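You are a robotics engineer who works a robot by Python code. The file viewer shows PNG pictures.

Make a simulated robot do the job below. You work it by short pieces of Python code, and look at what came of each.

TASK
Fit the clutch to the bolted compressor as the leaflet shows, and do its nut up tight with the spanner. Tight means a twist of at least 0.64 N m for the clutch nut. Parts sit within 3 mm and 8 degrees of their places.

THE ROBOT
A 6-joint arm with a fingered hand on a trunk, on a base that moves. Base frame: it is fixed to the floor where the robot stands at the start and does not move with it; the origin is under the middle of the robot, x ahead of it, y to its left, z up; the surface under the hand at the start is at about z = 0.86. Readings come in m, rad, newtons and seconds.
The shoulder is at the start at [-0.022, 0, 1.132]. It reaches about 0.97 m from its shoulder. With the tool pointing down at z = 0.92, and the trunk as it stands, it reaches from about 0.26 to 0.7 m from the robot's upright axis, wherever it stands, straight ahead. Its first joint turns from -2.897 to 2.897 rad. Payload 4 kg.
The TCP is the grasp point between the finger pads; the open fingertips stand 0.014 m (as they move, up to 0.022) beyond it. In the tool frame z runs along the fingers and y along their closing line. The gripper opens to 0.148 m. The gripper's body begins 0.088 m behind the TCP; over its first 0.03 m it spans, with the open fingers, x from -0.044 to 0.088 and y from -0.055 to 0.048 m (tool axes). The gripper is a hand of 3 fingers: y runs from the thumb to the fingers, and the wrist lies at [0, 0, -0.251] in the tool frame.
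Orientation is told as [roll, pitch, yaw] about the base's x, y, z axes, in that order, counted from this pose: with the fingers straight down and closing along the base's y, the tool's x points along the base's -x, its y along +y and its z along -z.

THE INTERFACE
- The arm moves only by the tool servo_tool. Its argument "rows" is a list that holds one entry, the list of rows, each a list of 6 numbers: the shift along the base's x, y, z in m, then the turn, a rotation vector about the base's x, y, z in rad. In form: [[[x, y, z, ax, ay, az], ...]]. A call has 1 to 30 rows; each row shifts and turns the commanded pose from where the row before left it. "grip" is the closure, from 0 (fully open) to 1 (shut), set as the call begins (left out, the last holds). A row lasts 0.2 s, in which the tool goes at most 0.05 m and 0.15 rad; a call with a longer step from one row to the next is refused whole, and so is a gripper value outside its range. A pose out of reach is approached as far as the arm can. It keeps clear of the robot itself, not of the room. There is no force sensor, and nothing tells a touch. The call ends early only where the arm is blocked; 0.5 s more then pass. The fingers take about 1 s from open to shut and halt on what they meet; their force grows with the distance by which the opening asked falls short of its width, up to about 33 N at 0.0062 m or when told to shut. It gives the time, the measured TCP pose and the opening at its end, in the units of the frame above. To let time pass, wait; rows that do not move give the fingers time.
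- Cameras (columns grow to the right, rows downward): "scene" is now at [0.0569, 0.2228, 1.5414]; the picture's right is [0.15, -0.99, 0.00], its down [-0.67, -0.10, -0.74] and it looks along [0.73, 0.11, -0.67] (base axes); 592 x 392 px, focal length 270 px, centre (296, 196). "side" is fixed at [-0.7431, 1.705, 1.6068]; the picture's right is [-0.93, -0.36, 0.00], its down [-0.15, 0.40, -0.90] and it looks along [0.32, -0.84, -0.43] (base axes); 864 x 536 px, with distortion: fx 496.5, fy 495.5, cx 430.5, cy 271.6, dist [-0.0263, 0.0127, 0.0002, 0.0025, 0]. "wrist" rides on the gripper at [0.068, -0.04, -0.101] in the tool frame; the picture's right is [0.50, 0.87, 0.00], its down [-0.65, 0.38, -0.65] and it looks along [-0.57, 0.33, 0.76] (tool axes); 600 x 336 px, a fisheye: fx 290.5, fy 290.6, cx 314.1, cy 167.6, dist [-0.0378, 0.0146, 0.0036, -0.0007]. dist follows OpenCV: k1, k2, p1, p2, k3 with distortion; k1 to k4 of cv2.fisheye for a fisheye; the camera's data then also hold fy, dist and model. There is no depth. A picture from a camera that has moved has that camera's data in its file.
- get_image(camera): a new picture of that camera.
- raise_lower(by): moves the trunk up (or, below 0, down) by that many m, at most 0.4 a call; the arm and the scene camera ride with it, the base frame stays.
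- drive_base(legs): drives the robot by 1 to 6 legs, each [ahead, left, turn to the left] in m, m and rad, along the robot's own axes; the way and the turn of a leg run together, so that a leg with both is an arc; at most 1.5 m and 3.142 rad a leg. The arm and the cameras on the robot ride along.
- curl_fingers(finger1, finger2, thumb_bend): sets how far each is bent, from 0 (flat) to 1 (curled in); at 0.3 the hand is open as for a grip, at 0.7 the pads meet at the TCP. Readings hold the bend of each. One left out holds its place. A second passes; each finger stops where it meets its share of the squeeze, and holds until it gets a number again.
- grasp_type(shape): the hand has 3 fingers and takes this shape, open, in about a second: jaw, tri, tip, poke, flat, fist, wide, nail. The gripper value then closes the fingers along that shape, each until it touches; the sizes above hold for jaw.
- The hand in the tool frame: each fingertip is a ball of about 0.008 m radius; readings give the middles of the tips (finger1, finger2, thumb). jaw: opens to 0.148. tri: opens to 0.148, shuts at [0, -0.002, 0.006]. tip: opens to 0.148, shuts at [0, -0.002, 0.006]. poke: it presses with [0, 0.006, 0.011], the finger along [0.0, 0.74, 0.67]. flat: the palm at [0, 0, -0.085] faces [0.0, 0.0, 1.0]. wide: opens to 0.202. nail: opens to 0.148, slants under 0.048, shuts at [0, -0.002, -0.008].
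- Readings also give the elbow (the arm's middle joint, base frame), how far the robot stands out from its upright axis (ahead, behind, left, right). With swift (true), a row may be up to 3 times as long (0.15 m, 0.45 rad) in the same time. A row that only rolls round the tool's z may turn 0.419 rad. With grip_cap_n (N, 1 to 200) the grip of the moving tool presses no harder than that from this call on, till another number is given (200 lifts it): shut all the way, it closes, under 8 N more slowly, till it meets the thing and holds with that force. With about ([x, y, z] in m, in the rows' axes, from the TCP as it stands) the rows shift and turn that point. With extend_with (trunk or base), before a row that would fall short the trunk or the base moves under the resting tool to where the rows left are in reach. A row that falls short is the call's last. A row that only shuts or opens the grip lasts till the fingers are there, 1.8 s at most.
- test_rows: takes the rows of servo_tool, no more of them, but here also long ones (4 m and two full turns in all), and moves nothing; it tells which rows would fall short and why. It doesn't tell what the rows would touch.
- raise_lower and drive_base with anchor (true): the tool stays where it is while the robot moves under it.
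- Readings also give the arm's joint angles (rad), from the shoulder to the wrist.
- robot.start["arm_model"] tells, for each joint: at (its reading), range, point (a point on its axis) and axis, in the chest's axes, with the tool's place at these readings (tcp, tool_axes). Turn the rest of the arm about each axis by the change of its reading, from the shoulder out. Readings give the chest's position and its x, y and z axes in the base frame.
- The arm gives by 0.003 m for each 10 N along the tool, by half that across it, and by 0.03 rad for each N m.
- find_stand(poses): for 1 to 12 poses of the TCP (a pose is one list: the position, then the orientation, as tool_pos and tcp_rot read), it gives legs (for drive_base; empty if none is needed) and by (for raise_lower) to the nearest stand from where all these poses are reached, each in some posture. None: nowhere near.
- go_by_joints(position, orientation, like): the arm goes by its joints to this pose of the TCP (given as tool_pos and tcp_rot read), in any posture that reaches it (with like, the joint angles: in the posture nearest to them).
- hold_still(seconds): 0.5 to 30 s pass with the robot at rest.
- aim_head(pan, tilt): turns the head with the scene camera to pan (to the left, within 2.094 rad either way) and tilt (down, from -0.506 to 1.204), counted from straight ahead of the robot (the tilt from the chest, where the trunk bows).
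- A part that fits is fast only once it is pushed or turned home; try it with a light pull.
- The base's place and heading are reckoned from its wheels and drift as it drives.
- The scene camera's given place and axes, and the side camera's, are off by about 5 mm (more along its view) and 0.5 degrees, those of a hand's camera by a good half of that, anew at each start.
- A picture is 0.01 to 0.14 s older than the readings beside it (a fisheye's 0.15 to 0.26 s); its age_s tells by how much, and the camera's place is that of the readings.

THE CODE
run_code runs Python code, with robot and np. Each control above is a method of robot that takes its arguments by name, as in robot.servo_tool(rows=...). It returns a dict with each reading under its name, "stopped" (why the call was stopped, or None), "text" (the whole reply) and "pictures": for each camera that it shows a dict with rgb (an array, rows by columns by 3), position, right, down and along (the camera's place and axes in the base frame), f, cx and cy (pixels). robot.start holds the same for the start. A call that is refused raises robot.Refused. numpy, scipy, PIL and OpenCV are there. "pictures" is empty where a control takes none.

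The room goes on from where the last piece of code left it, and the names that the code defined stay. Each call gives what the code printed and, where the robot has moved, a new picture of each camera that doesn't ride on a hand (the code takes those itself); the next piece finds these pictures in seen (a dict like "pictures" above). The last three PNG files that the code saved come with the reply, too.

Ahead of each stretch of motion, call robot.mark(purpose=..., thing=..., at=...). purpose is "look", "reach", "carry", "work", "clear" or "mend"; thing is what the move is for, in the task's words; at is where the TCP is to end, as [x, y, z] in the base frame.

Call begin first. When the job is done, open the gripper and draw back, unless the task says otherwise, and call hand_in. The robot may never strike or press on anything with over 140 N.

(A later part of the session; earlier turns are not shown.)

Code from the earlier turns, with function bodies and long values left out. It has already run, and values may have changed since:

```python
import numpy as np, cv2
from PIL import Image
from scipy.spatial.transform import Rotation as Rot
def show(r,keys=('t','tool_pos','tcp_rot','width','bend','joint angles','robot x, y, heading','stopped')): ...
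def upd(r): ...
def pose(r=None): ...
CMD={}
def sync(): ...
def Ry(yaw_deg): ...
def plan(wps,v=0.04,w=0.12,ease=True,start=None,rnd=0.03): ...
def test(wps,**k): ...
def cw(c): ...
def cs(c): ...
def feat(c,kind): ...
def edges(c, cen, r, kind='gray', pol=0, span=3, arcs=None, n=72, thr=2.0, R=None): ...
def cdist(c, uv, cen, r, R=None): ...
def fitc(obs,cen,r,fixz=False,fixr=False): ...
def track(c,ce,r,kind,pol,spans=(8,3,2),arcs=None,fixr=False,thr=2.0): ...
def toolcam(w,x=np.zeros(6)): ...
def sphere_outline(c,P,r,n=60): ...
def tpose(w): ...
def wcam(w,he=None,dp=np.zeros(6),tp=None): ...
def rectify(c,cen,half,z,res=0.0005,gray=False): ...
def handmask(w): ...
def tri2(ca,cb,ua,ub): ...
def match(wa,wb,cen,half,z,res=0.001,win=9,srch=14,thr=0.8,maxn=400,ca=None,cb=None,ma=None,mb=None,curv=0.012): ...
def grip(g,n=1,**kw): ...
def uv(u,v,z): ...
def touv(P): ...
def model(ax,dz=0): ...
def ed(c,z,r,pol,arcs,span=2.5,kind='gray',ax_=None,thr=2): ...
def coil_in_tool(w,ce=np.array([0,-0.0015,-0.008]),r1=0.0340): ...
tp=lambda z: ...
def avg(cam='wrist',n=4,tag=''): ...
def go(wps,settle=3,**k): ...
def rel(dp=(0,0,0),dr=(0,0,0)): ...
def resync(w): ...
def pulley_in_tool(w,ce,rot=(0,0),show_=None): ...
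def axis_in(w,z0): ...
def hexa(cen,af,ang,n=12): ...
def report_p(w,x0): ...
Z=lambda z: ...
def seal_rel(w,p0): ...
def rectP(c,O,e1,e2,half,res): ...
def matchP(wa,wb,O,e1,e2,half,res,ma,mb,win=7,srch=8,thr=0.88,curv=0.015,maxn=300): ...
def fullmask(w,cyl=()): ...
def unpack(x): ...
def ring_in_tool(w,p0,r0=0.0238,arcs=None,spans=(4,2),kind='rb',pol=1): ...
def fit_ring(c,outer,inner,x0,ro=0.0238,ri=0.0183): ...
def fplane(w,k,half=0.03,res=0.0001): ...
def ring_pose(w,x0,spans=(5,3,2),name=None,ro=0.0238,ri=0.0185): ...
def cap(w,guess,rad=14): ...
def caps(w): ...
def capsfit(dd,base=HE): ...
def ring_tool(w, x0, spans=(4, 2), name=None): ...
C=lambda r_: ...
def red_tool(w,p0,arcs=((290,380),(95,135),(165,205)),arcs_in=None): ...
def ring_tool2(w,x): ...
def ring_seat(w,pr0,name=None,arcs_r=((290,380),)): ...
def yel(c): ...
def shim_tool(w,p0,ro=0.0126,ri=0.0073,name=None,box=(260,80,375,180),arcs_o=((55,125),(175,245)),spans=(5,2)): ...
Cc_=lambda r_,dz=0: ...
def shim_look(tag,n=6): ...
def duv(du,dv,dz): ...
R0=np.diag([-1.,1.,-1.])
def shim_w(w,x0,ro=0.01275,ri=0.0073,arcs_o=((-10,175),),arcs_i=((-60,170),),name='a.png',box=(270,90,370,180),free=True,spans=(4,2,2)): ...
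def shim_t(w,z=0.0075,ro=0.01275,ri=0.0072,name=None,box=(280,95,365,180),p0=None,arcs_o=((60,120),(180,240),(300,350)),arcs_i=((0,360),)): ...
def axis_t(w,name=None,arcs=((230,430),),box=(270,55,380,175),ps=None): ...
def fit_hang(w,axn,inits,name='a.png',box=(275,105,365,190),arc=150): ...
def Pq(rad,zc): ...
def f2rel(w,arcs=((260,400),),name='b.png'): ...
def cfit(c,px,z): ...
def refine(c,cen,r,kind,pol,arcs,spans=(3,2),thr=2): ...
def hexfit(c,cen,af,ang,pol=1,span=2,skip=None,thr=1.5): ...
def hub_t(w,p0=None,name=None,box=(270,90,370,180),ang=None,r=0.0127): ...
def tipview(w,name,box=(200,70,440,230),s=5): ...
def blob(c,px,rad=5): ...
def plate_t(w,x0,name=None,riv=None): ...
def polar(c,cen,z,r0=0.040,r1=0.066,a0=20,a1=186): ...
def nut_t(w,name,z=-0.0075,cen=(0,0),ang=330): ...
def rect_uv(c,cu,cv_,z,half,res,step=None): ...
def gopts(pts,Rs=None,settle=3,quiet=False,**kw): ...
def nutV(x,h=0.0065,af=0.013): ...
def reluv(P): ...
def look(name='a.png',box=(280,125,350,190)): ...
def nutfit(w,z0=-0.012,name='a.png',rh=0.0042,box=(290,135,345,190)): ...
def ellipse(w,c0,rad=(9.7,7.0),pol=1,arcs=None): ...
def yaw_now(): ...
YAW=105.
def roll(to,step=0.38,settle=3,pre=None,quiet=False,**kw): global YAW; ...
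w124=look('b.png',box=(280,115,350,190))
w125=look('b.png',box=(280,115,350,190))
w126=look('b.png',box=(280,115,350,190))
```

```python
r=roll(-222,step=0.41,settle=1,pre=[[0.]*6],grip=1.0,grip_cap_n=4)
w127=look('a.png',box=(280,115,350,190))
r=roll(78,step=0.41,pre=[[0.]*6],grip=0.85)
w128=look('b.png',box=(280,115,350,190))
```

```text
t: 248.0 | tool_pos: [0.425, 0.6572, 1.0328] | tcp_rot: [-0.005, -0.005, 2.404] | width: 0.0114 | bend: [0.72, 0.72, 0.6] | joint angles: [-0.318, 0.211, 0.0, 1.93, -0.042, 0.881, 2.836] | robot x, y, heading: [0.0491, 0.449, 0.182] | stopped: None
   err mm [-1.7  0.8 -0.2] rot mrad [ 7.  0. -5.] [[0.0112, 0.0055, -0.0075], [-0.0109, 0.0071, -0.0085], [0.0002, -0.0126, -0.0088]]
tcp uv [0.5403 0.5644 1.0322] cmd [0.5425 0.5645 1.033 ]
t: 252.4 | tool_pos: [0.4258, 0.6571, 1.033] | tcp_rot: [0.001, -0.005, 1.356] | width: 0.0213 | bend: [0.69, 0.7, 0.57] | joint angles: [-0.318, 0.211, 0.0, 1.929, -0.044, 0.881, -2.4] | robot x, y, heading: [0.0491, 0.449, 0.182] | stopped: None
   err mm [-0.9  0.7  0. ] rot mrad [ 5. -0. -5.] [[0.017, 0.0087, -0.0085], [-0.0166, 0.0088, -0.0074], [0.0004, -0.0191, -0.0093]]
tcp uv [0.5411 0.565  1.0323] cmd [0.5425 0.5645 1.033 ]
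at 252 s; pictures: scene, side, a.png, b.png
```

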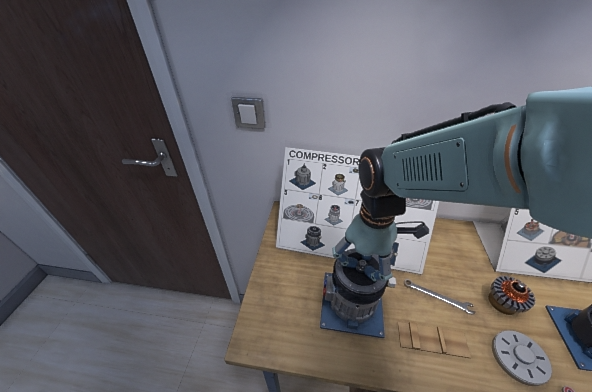

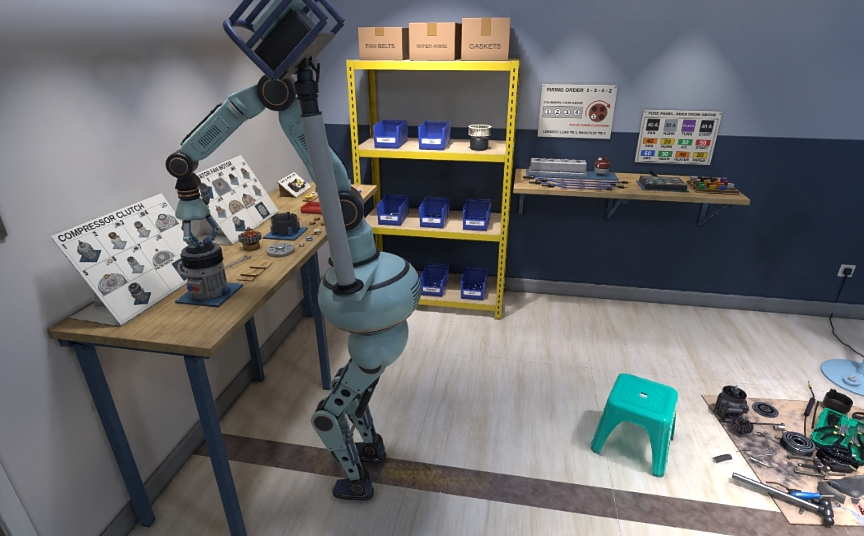

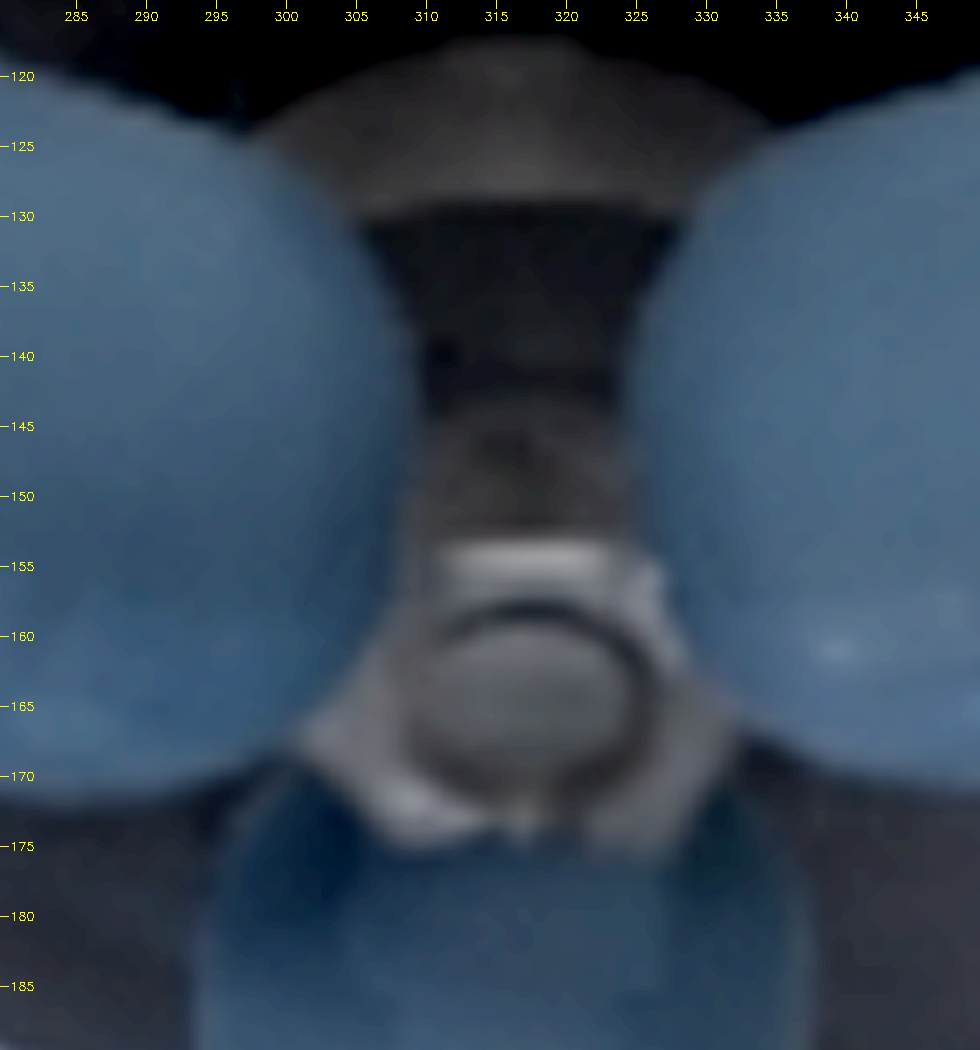

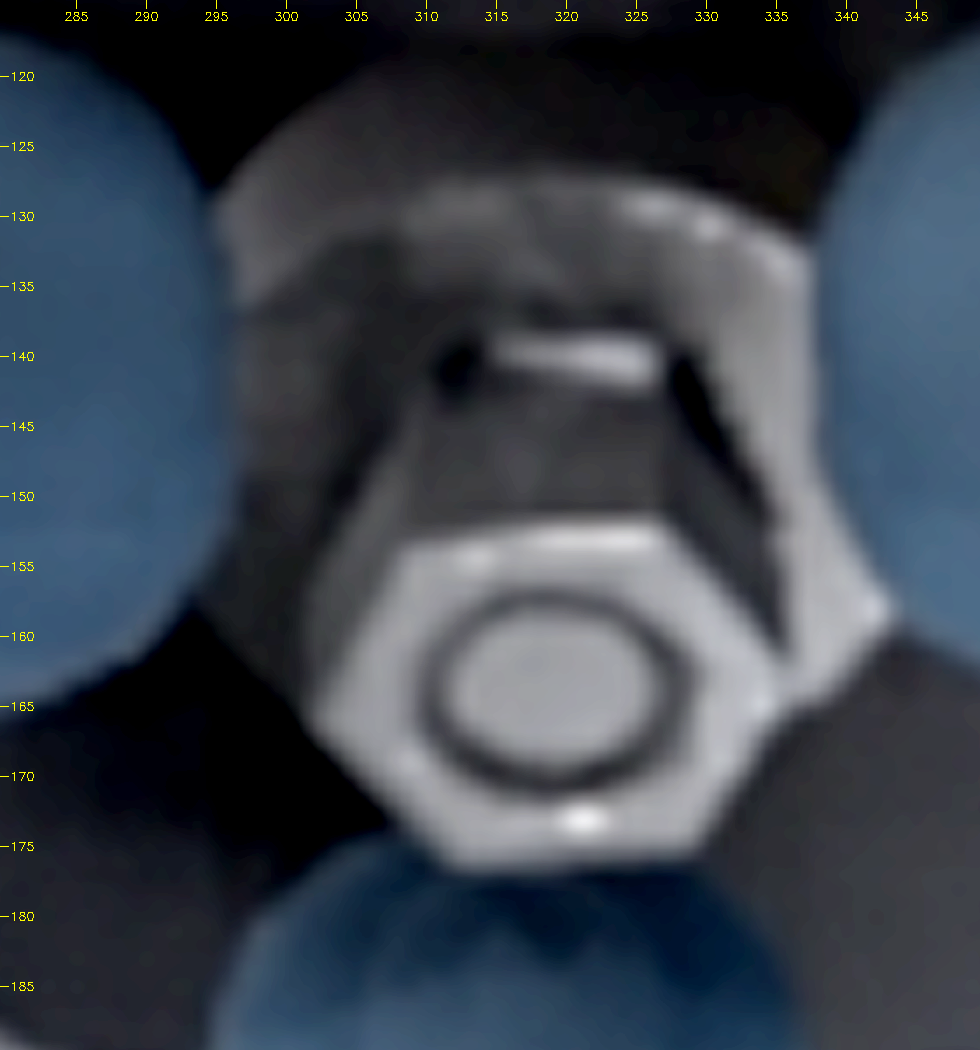

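```python
r=roll(-222,step=0.41,settle=1,pre=[[0.]*6],grip=1.0,grip_cap_n=4,quiet=True)
r=roll(78,step=0.41,pre=[[0.]*6],grip=0.85,settle=2)
w129=look('a.png',box=(280,115,350,190))
```

```text
t: 260.6 | tool_pos: [0.4271, 0.6558, 1.0333] | tcp_rot: [-0.003, -0.005, 1.363] | width: 0.0208 | bend: [0.7, 0.69, 0.57] | joint angles: [-0.321, 0.211, 0.0, 1.93, -0.051, 0.876, -2.396] | robot x, y, heading: [0.0491, 0.4489, 0.182] | stopped: None
   err mm [ 0.4 -0.6  0.3] rot mrad [ 4. -4.  2.] [[0.0164, 0.0088, -0.0081], [-0.0153, 0.0107, -0.0076], [-0.0001, -0.019, -0.0076]]
tcp uv [0.5417 0.5643 1.0329] cmd [0.5425 0.5645 1.033 ]
at 261 s; pictures: scene, side, a.png
```

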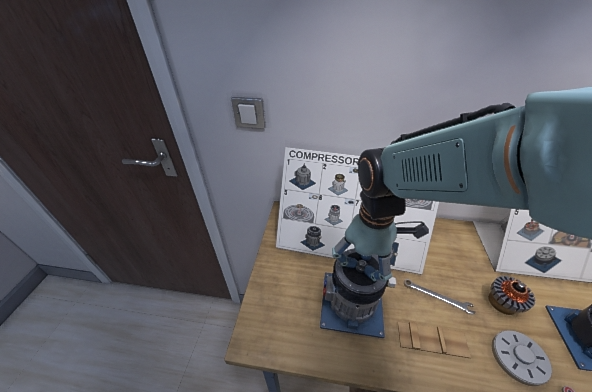

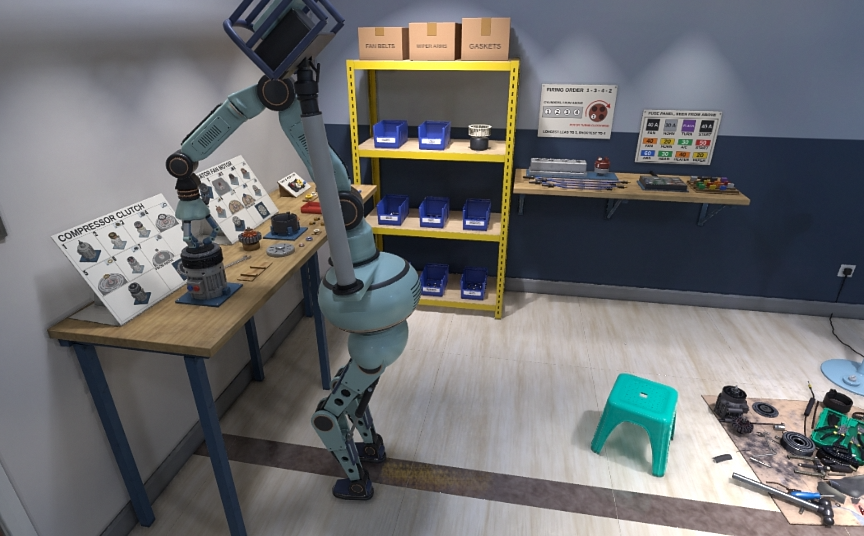

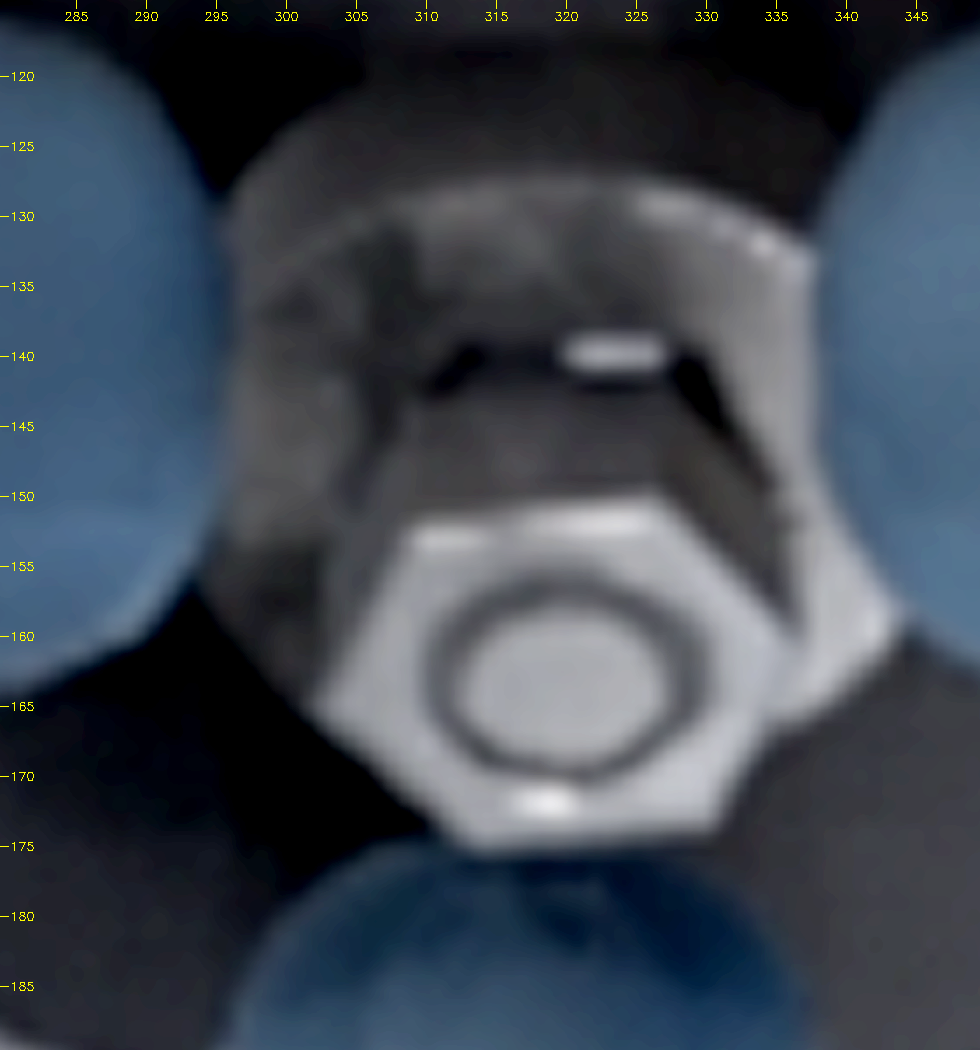

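```python
r=roll(-222,step=0.41,settle=2,pre=[[0.]*6],grip=1.0,grip_cap_n=4)
w130=look('a.png',box=(280,115,350,190))
r=roll(78,step=0.41,pre=[[0.]*6],grip=0.85,settle=2)
w131=look('b.png',box=(280,115,350,190))
```

```text
t: 264.9 | tool_pos: [0.4267, 0.6554, 1.0329] | tcp_rot: [-0.003, -0.004, 2.406] | width: 0.0099 | bend: [0.72, 0.72, 0.61] | joint angles: [-0.318, 0.213, 0.0, 1.929, -0.045, 0.88, 2.838] | robot x, y, heading: [0.0491, 0.449, 0.182] | stopped: None
   err mm [-0.  -1.  -0.1] rot mrad [ 5.  1. -3.] [[0.0107, 0.0069, -0.0081], [-0.0126, 0.0065, -0.0081], [-0.0006, -0.0116, -0.0081]]
tcp uv [0.5406 0.564  1.033 ] cmd [0.5425 0.5645 1.033 ]
t: 269.1 | tool_pos: [0.4261, 0.6562, 1.034] | tcp_rot: [0.005, -0.005, 1.358] | width: 0.0222 | bend: [0.69, 0.7, 0.57] | joint angles: [-0.318, 0.213, 0.0, 1.925, -0.042, 0.885, -2.402] | robot x, y, heading: [0.0491, 0.449, 0.182] | stopped: None
   err mm [-0.6 -0.2  1. ] rot mrad [ 6.  4. -3.] [[0.0172, 0.0098, -0.0083], [-0.0149, 0.01, -0.0081], [-0.0001, -0.0195, -0.0078]]
tcp uv [0.5406 0.5647 1.0334] cmd [0.5425 0.5645 1.033 ]
at 269 s; pictures: scene, side, a.png, b.png
```

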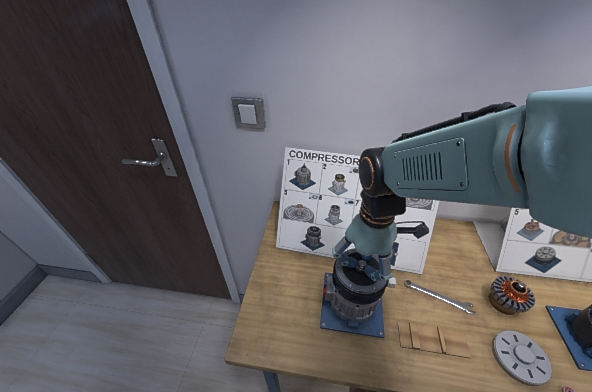

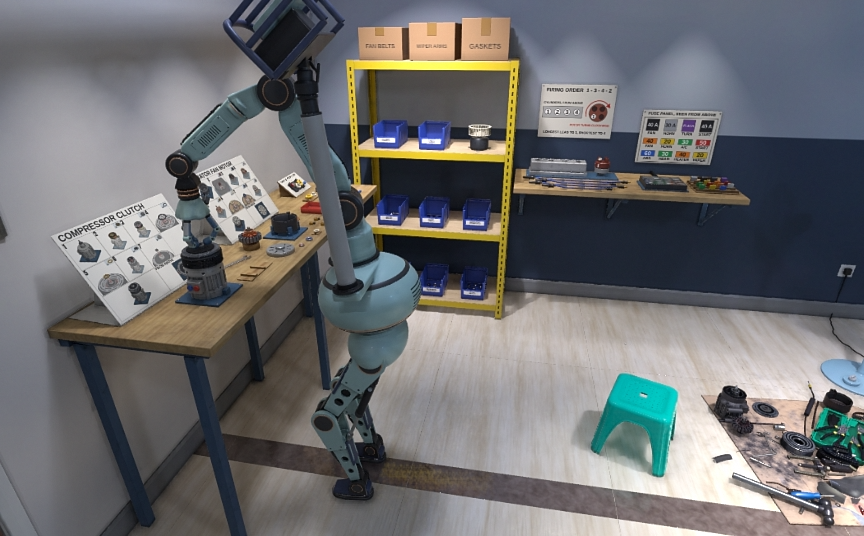

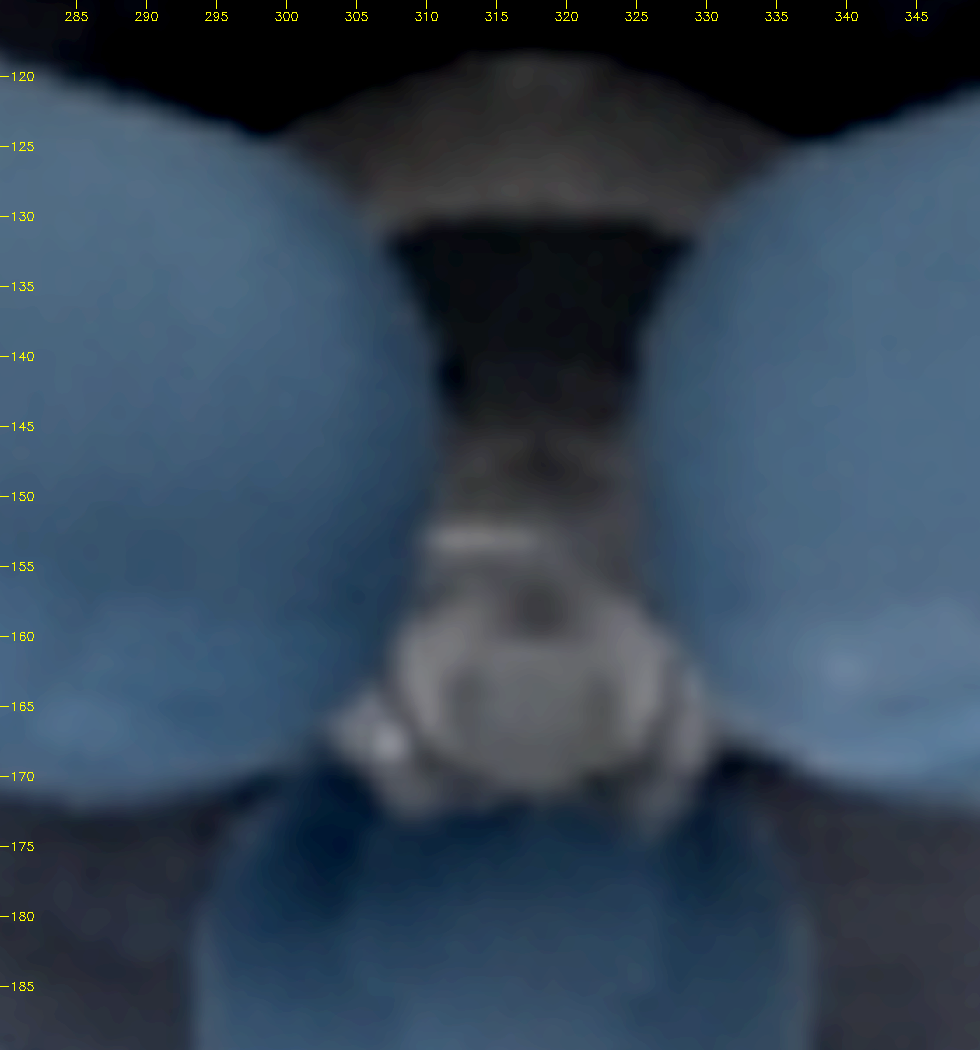

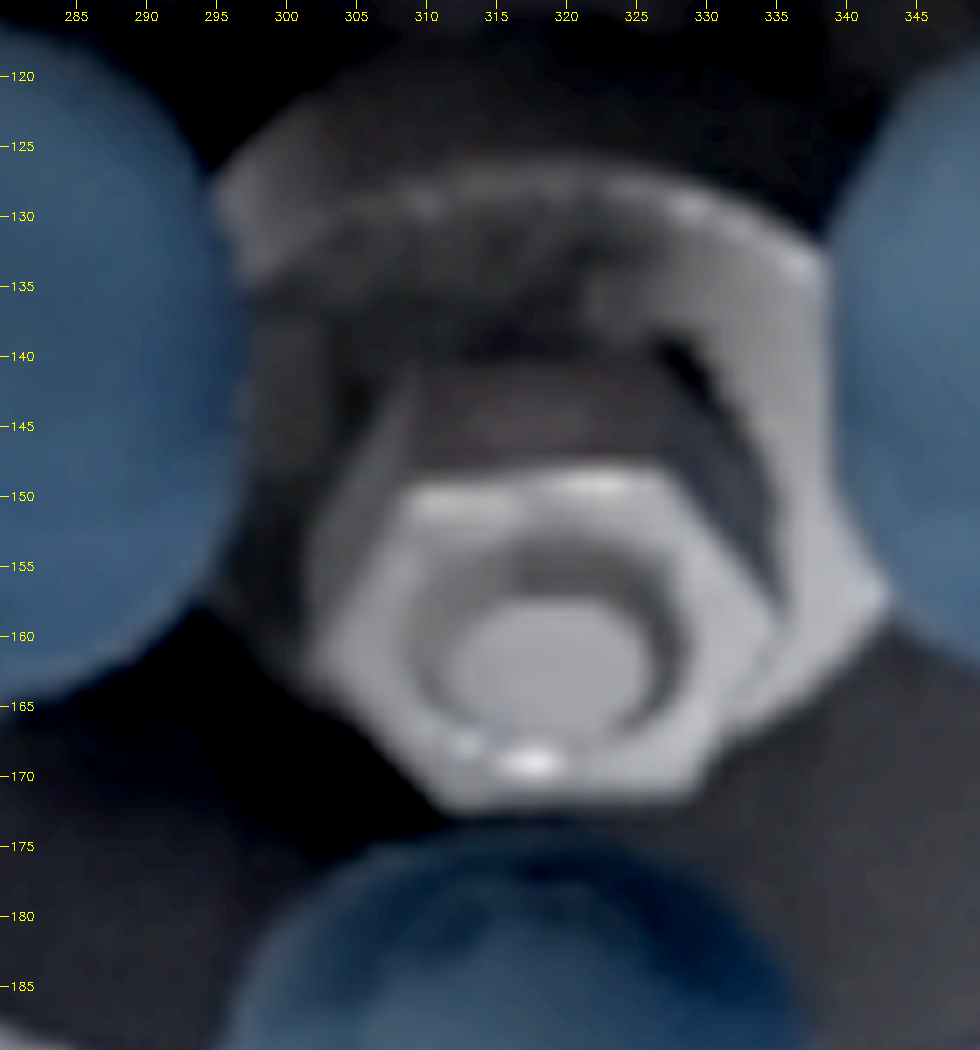

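```python
r=roll(-222,step=0.41,settle=2,pre=[[0,0,-0.0008,0,0,0],[0.]*6,[0.]*6,[0.]*6],grip=1.0,grip_cap_n=4)
w132=look('a.png',box=(280,115,350,190))
r=gopts([CMD['p']],settle=2,grip=0.85)
w133=look('b.png',box=(280,115,350,190))
```

```text
t: 273.8 | tool_pos: [0.4264, 0.6562, 1.0318] | tcp_rot: [-0.002, -0.006, 2.404] | width: 0.0104 | bend: [0.72, 0.72, 0.61] | joint angles: [-0.318, 0.215, 0.0, 1.929, -0.044, 0.881, 2.834] | robot x, y, heading: [0.0491, 0.449, 0.182] | stopped: None
   err mm [-0.3 -0.2 -0.4] rot mrad [ 6.  3. -5.] [[0.0113, 0.0057, -0.0072], [-0.0112, 0.0061, -0.0088], [-0.0001, -0.013, -0.0093]]
tcp uv [0.5413 0.5643 1.0321] cmd [0.5425 0.5645 1.0322]
t: 275.2 | tool_pos: [0.4266, 0.6564, 1.0317] | tcp_rot: [0.0, -0.006, 2.406] | width: 0.0218 | bend: [0.7, 0.7, 0.57] | joint angles: [-0.318, 0.215, 0.0, 1.927, -0.044, 0.883, 2.833] | robot x, y, heading: [0.0491, 0.449, 0.182] | stopped: None
   err mm [-0.1  0.  -0.5] rot mrad [ 4.  4. -3.]
tcp uv [0.5415 0.5645 1.032 ] cmd [0.5425 0.5645 1.0322]
at 275 s; pictures: scene, side, a.png, b.png
```

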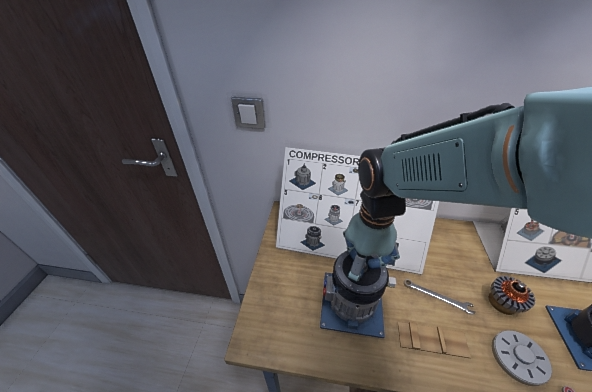

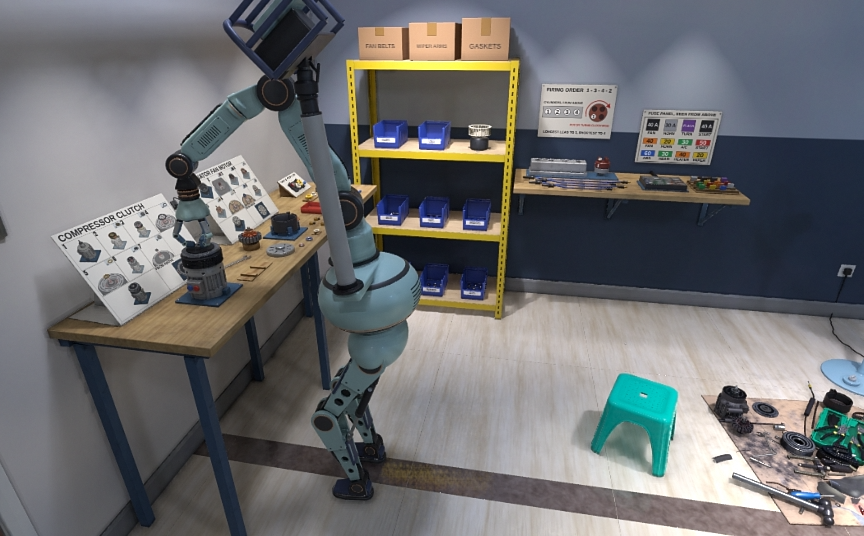

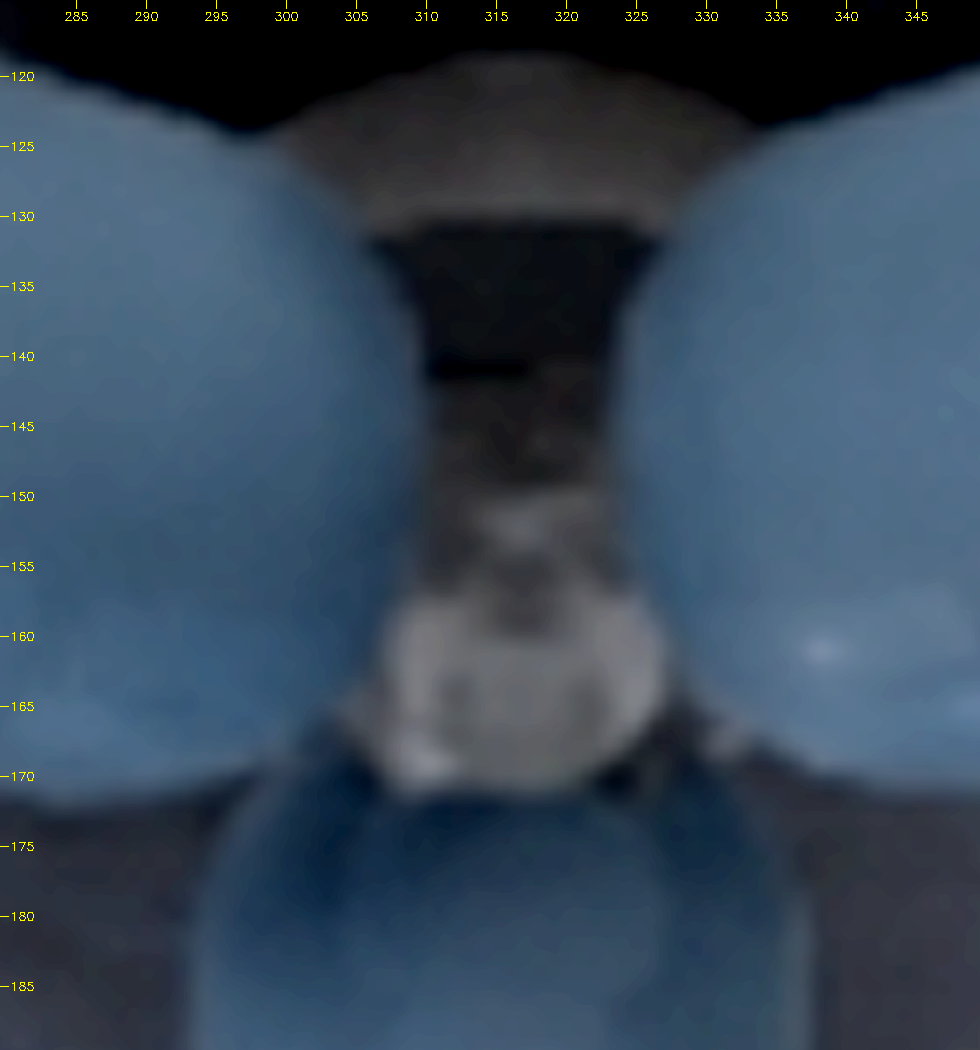

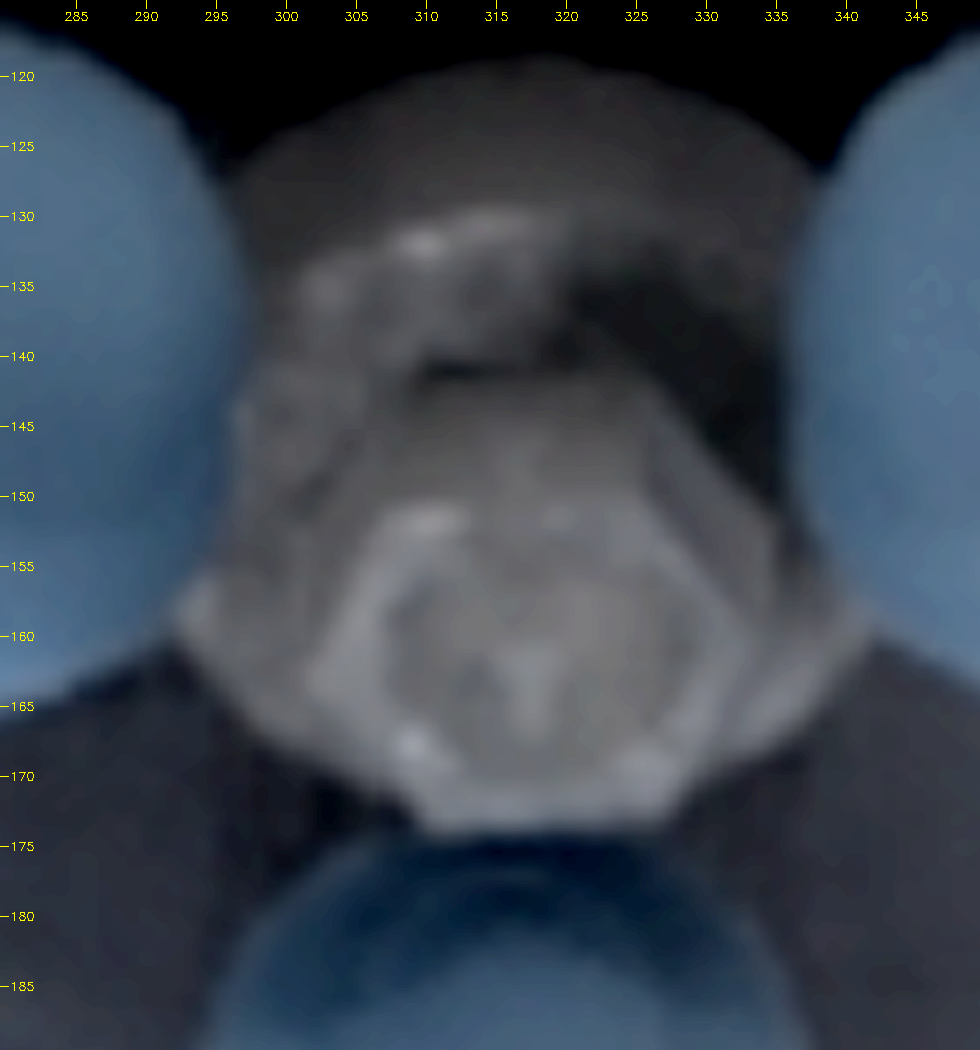

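```python
r=roll(18,step=0.41,settle=2)
w134=look('a.png',box=(280,115,350,190))
r=roll(-102,step=0.38,settle=2,pre=[[0.]*6],grip=1.0,grip_cap_n=4)
w135=look('b.png',box=(280,115,350,190))
```

```text
t: 278.1 | tool_pos: [0.4269, 0.6567, 1.0323] | tcp_rot: [0.001, -0.005, 0.31] | width: 0.022 | bend: [0.7, 0.7, 0.57] | joint angles: [-0.321, 0.211, 0.0, 1.93, -0.049, 0.876, -1.346] | robot x, y, heading: [0.0491, 0.449, 0.182] | stopped: None
   err mm [0.2 0.3 0.1] rot mrad [ 2. -4. -4.] [[0.0163, 0.0103, -0.0087], [-0.0161, 0.0092, -0.0081], [-0.0006, -0.0192, -0.0077]]
tcp uv [0.5414 0.5643 1.0325] cmd [0.5425 0.5645 1.0322]
t: 280.7 | tool_pos: [0.4252, 0.6556, 1.0328] | tcp_rot: [0.0, -0.003, -1.789] | width: 0.0105 | bend: [0.73, 0.73, 0.6] | joint angles: [-0.321, 0.215, 0.0, 1.925, -0.054, 0.885, 0.759] | robot x, y, heading: [0.0491, 0.449, 0.182] | stopped: None
   err mm [-1.5 -0.8  0.6] rot mrad [-3.  1. -9.] [[0.0106, 0.0064, -0.009], [-0.0101, 0.0055, -0.0085], [-0.0002, -0.0137, -0.0086]]
tcp uv [0.5414 0.5632 1.0327] cmd [0.5425 0.5645 1.0322]
at 281 s; pictures: scene, side, a.png, b.png
```

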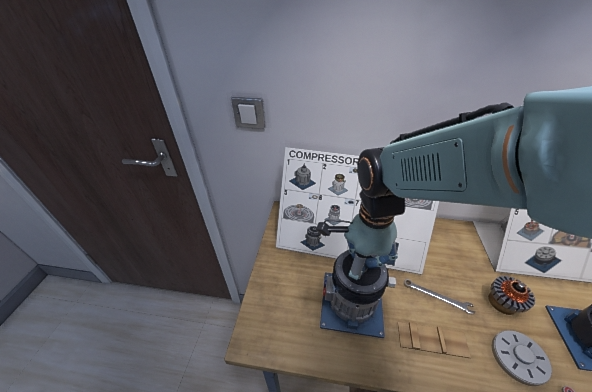

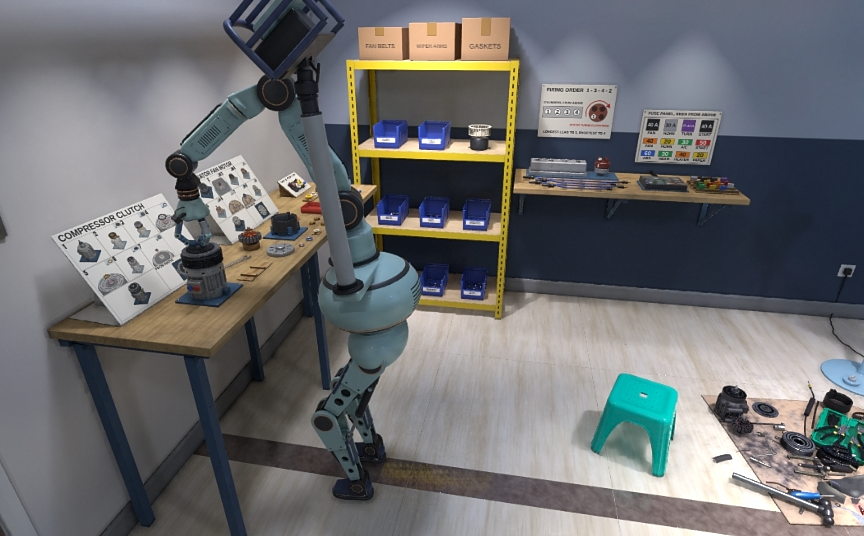

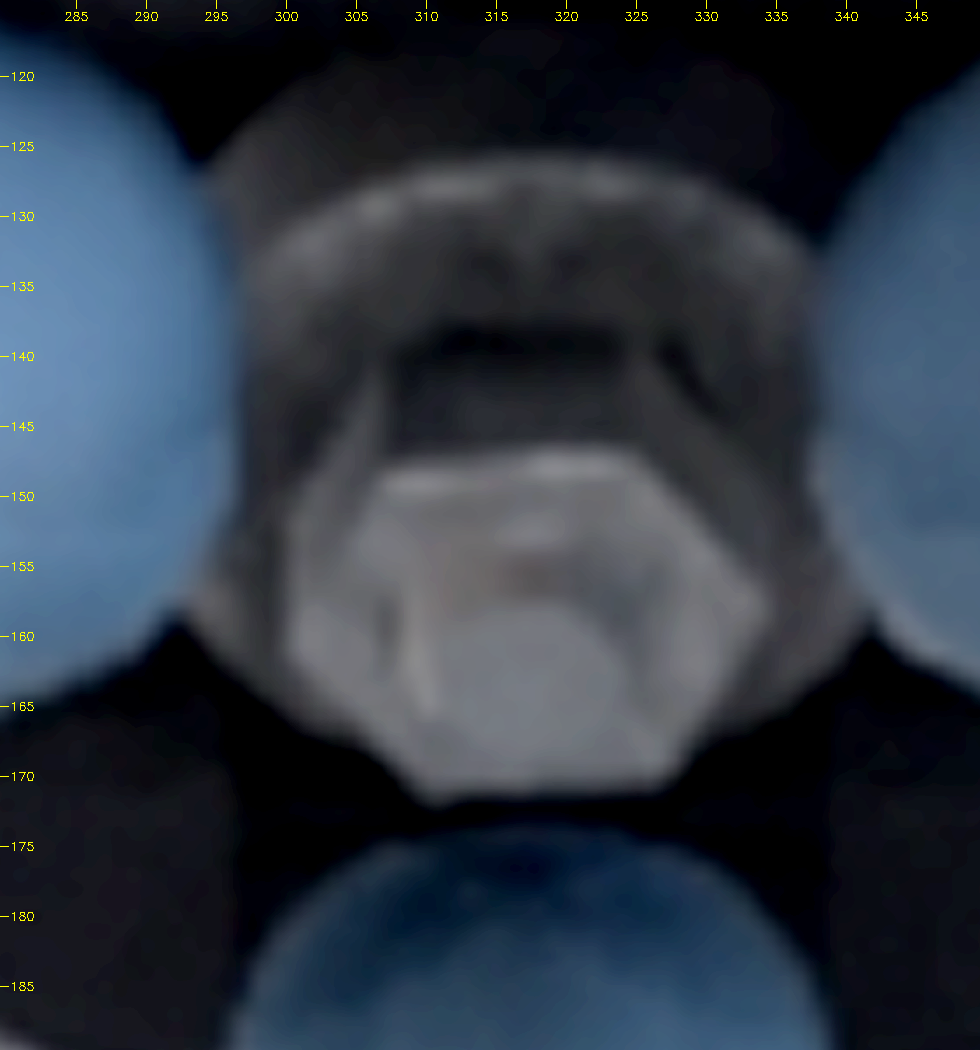

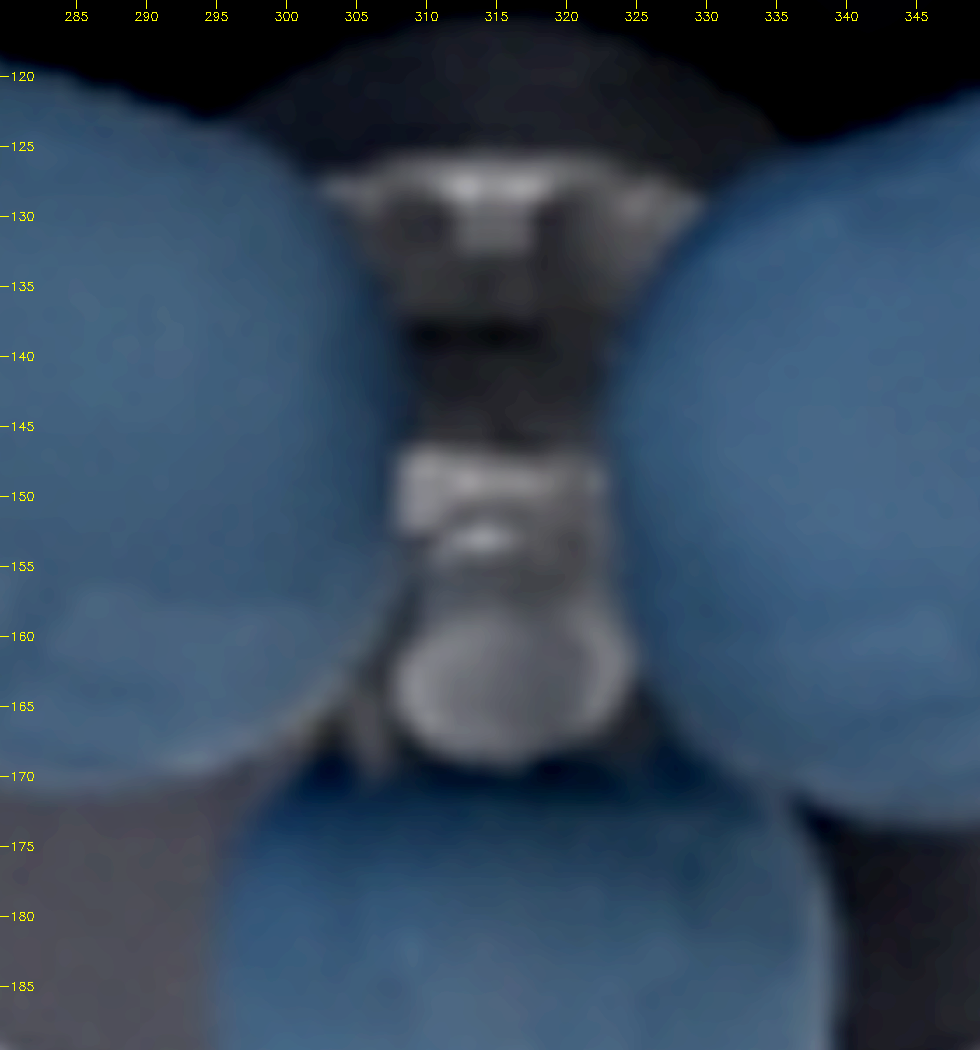

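```python
r=roll(-137,step=0.25,settle=2)
w136=look('a.png',box=(280,115,350,190))
```

```text
t: 282.0 | tool_pos: [0.4252, 0.6554, 1.0341] | tcp_rot: [-0.003, -0.004, -2.395] | width: 0.0108 | bend: [0.72, 0.73, 0.6] | joint angles: [-0.319, 0.213, 0.0, 1.923, -0.049, 0.89, 1.36] | robot x, y, heading: [0.0491, 0.449, 0.182] | stopped: None
   err mm [-1.5 -1.   1.9] rot mrad [-1.  5. -4.] [[0.0111, 0.0067, -0.0082], [-0.011, 0.0056, -0.0083], [-0.0002, -0.0137, -0.0086]]
tcp uv [0.5408 0.5631 1.034 ] cmd [0.5425 0.5645 1.0322]
at 282 s; pictures: scene, side, a.png
```

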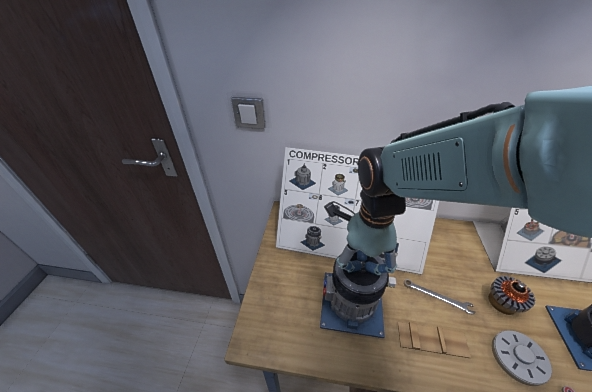

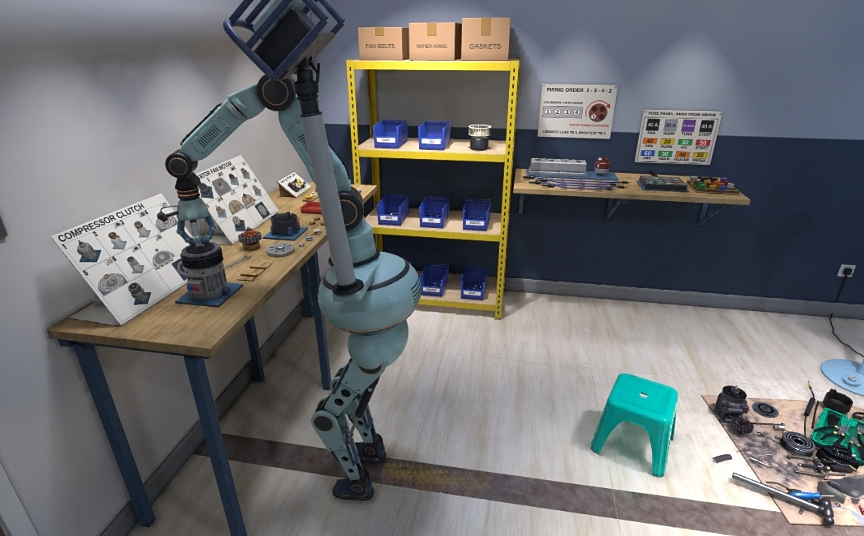

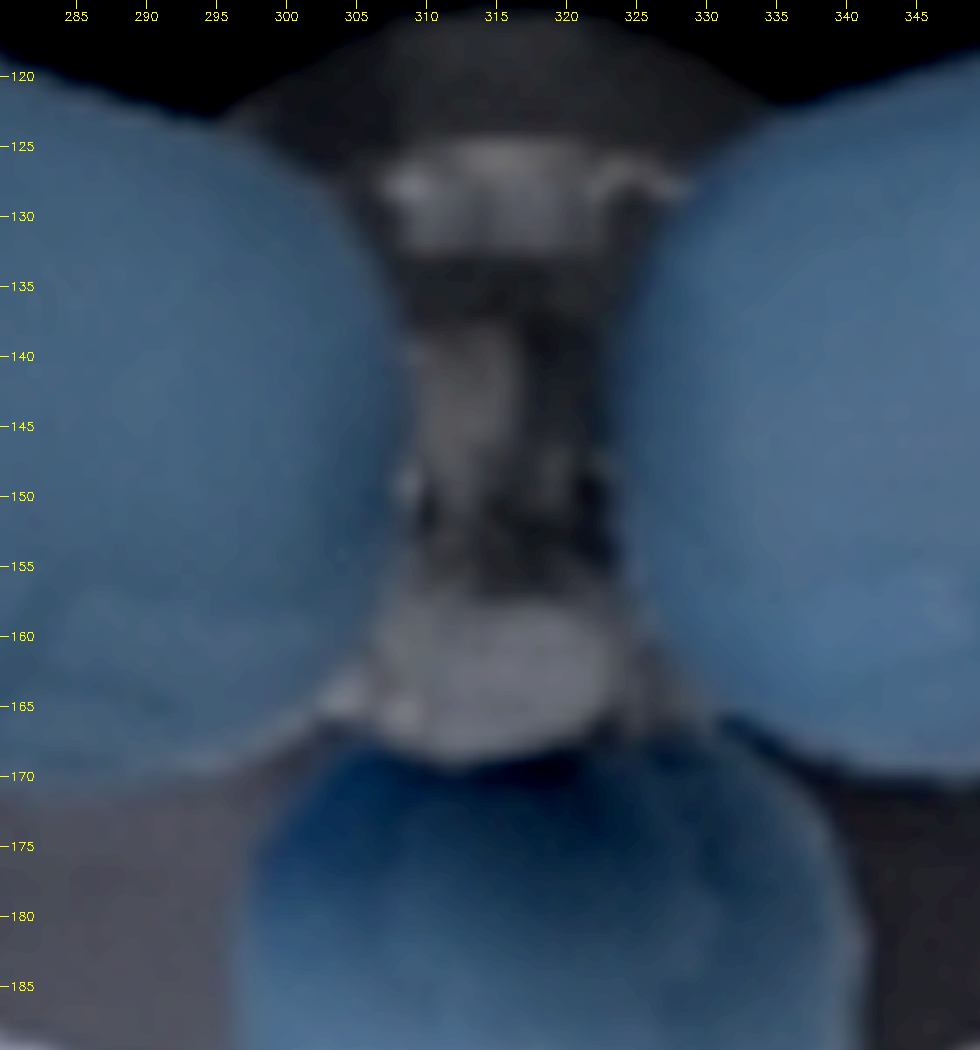

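```python
robot.mark(purpose='clear',thing='clutch nut',at=[0.4255,0.6562,1.06])
p=CMD['p']
r=gopts([p,p+[0,0,0.004],p+[0,0,0.014],p+[0,0,0.022]],settle=3,grip=0.78)
w137=look('a.png',box=(280,90,350,165))
Image.fromarray(w137['rgb']).resize((1200,672),Image.BICUBIC).save('b.png')
```

```text
t: 284.4 | tool_pos: [0.4253, 0.6557, 1.053] | tcp_rot: [0.0, -0.004, -2.39] | width: 0.033 | bend: [0.66, 0.66, 0.54] | joint angles: [-0.321, 0.183, 0.0, 1.899, -0.047, 0.944, 1.354] | robot x, y, heading: [0.0491, 0.449, 0.182] | stopped: None
   err mm [-1.4 -0.7 -1.2] rot mrad [-3.  3.  1.]
tcp uv [0.5409 0.5636 1.0533] cmd [0.5425 0.5645 1.0542]
at 284 s; pictures: scene, side, a.png, b.png
```

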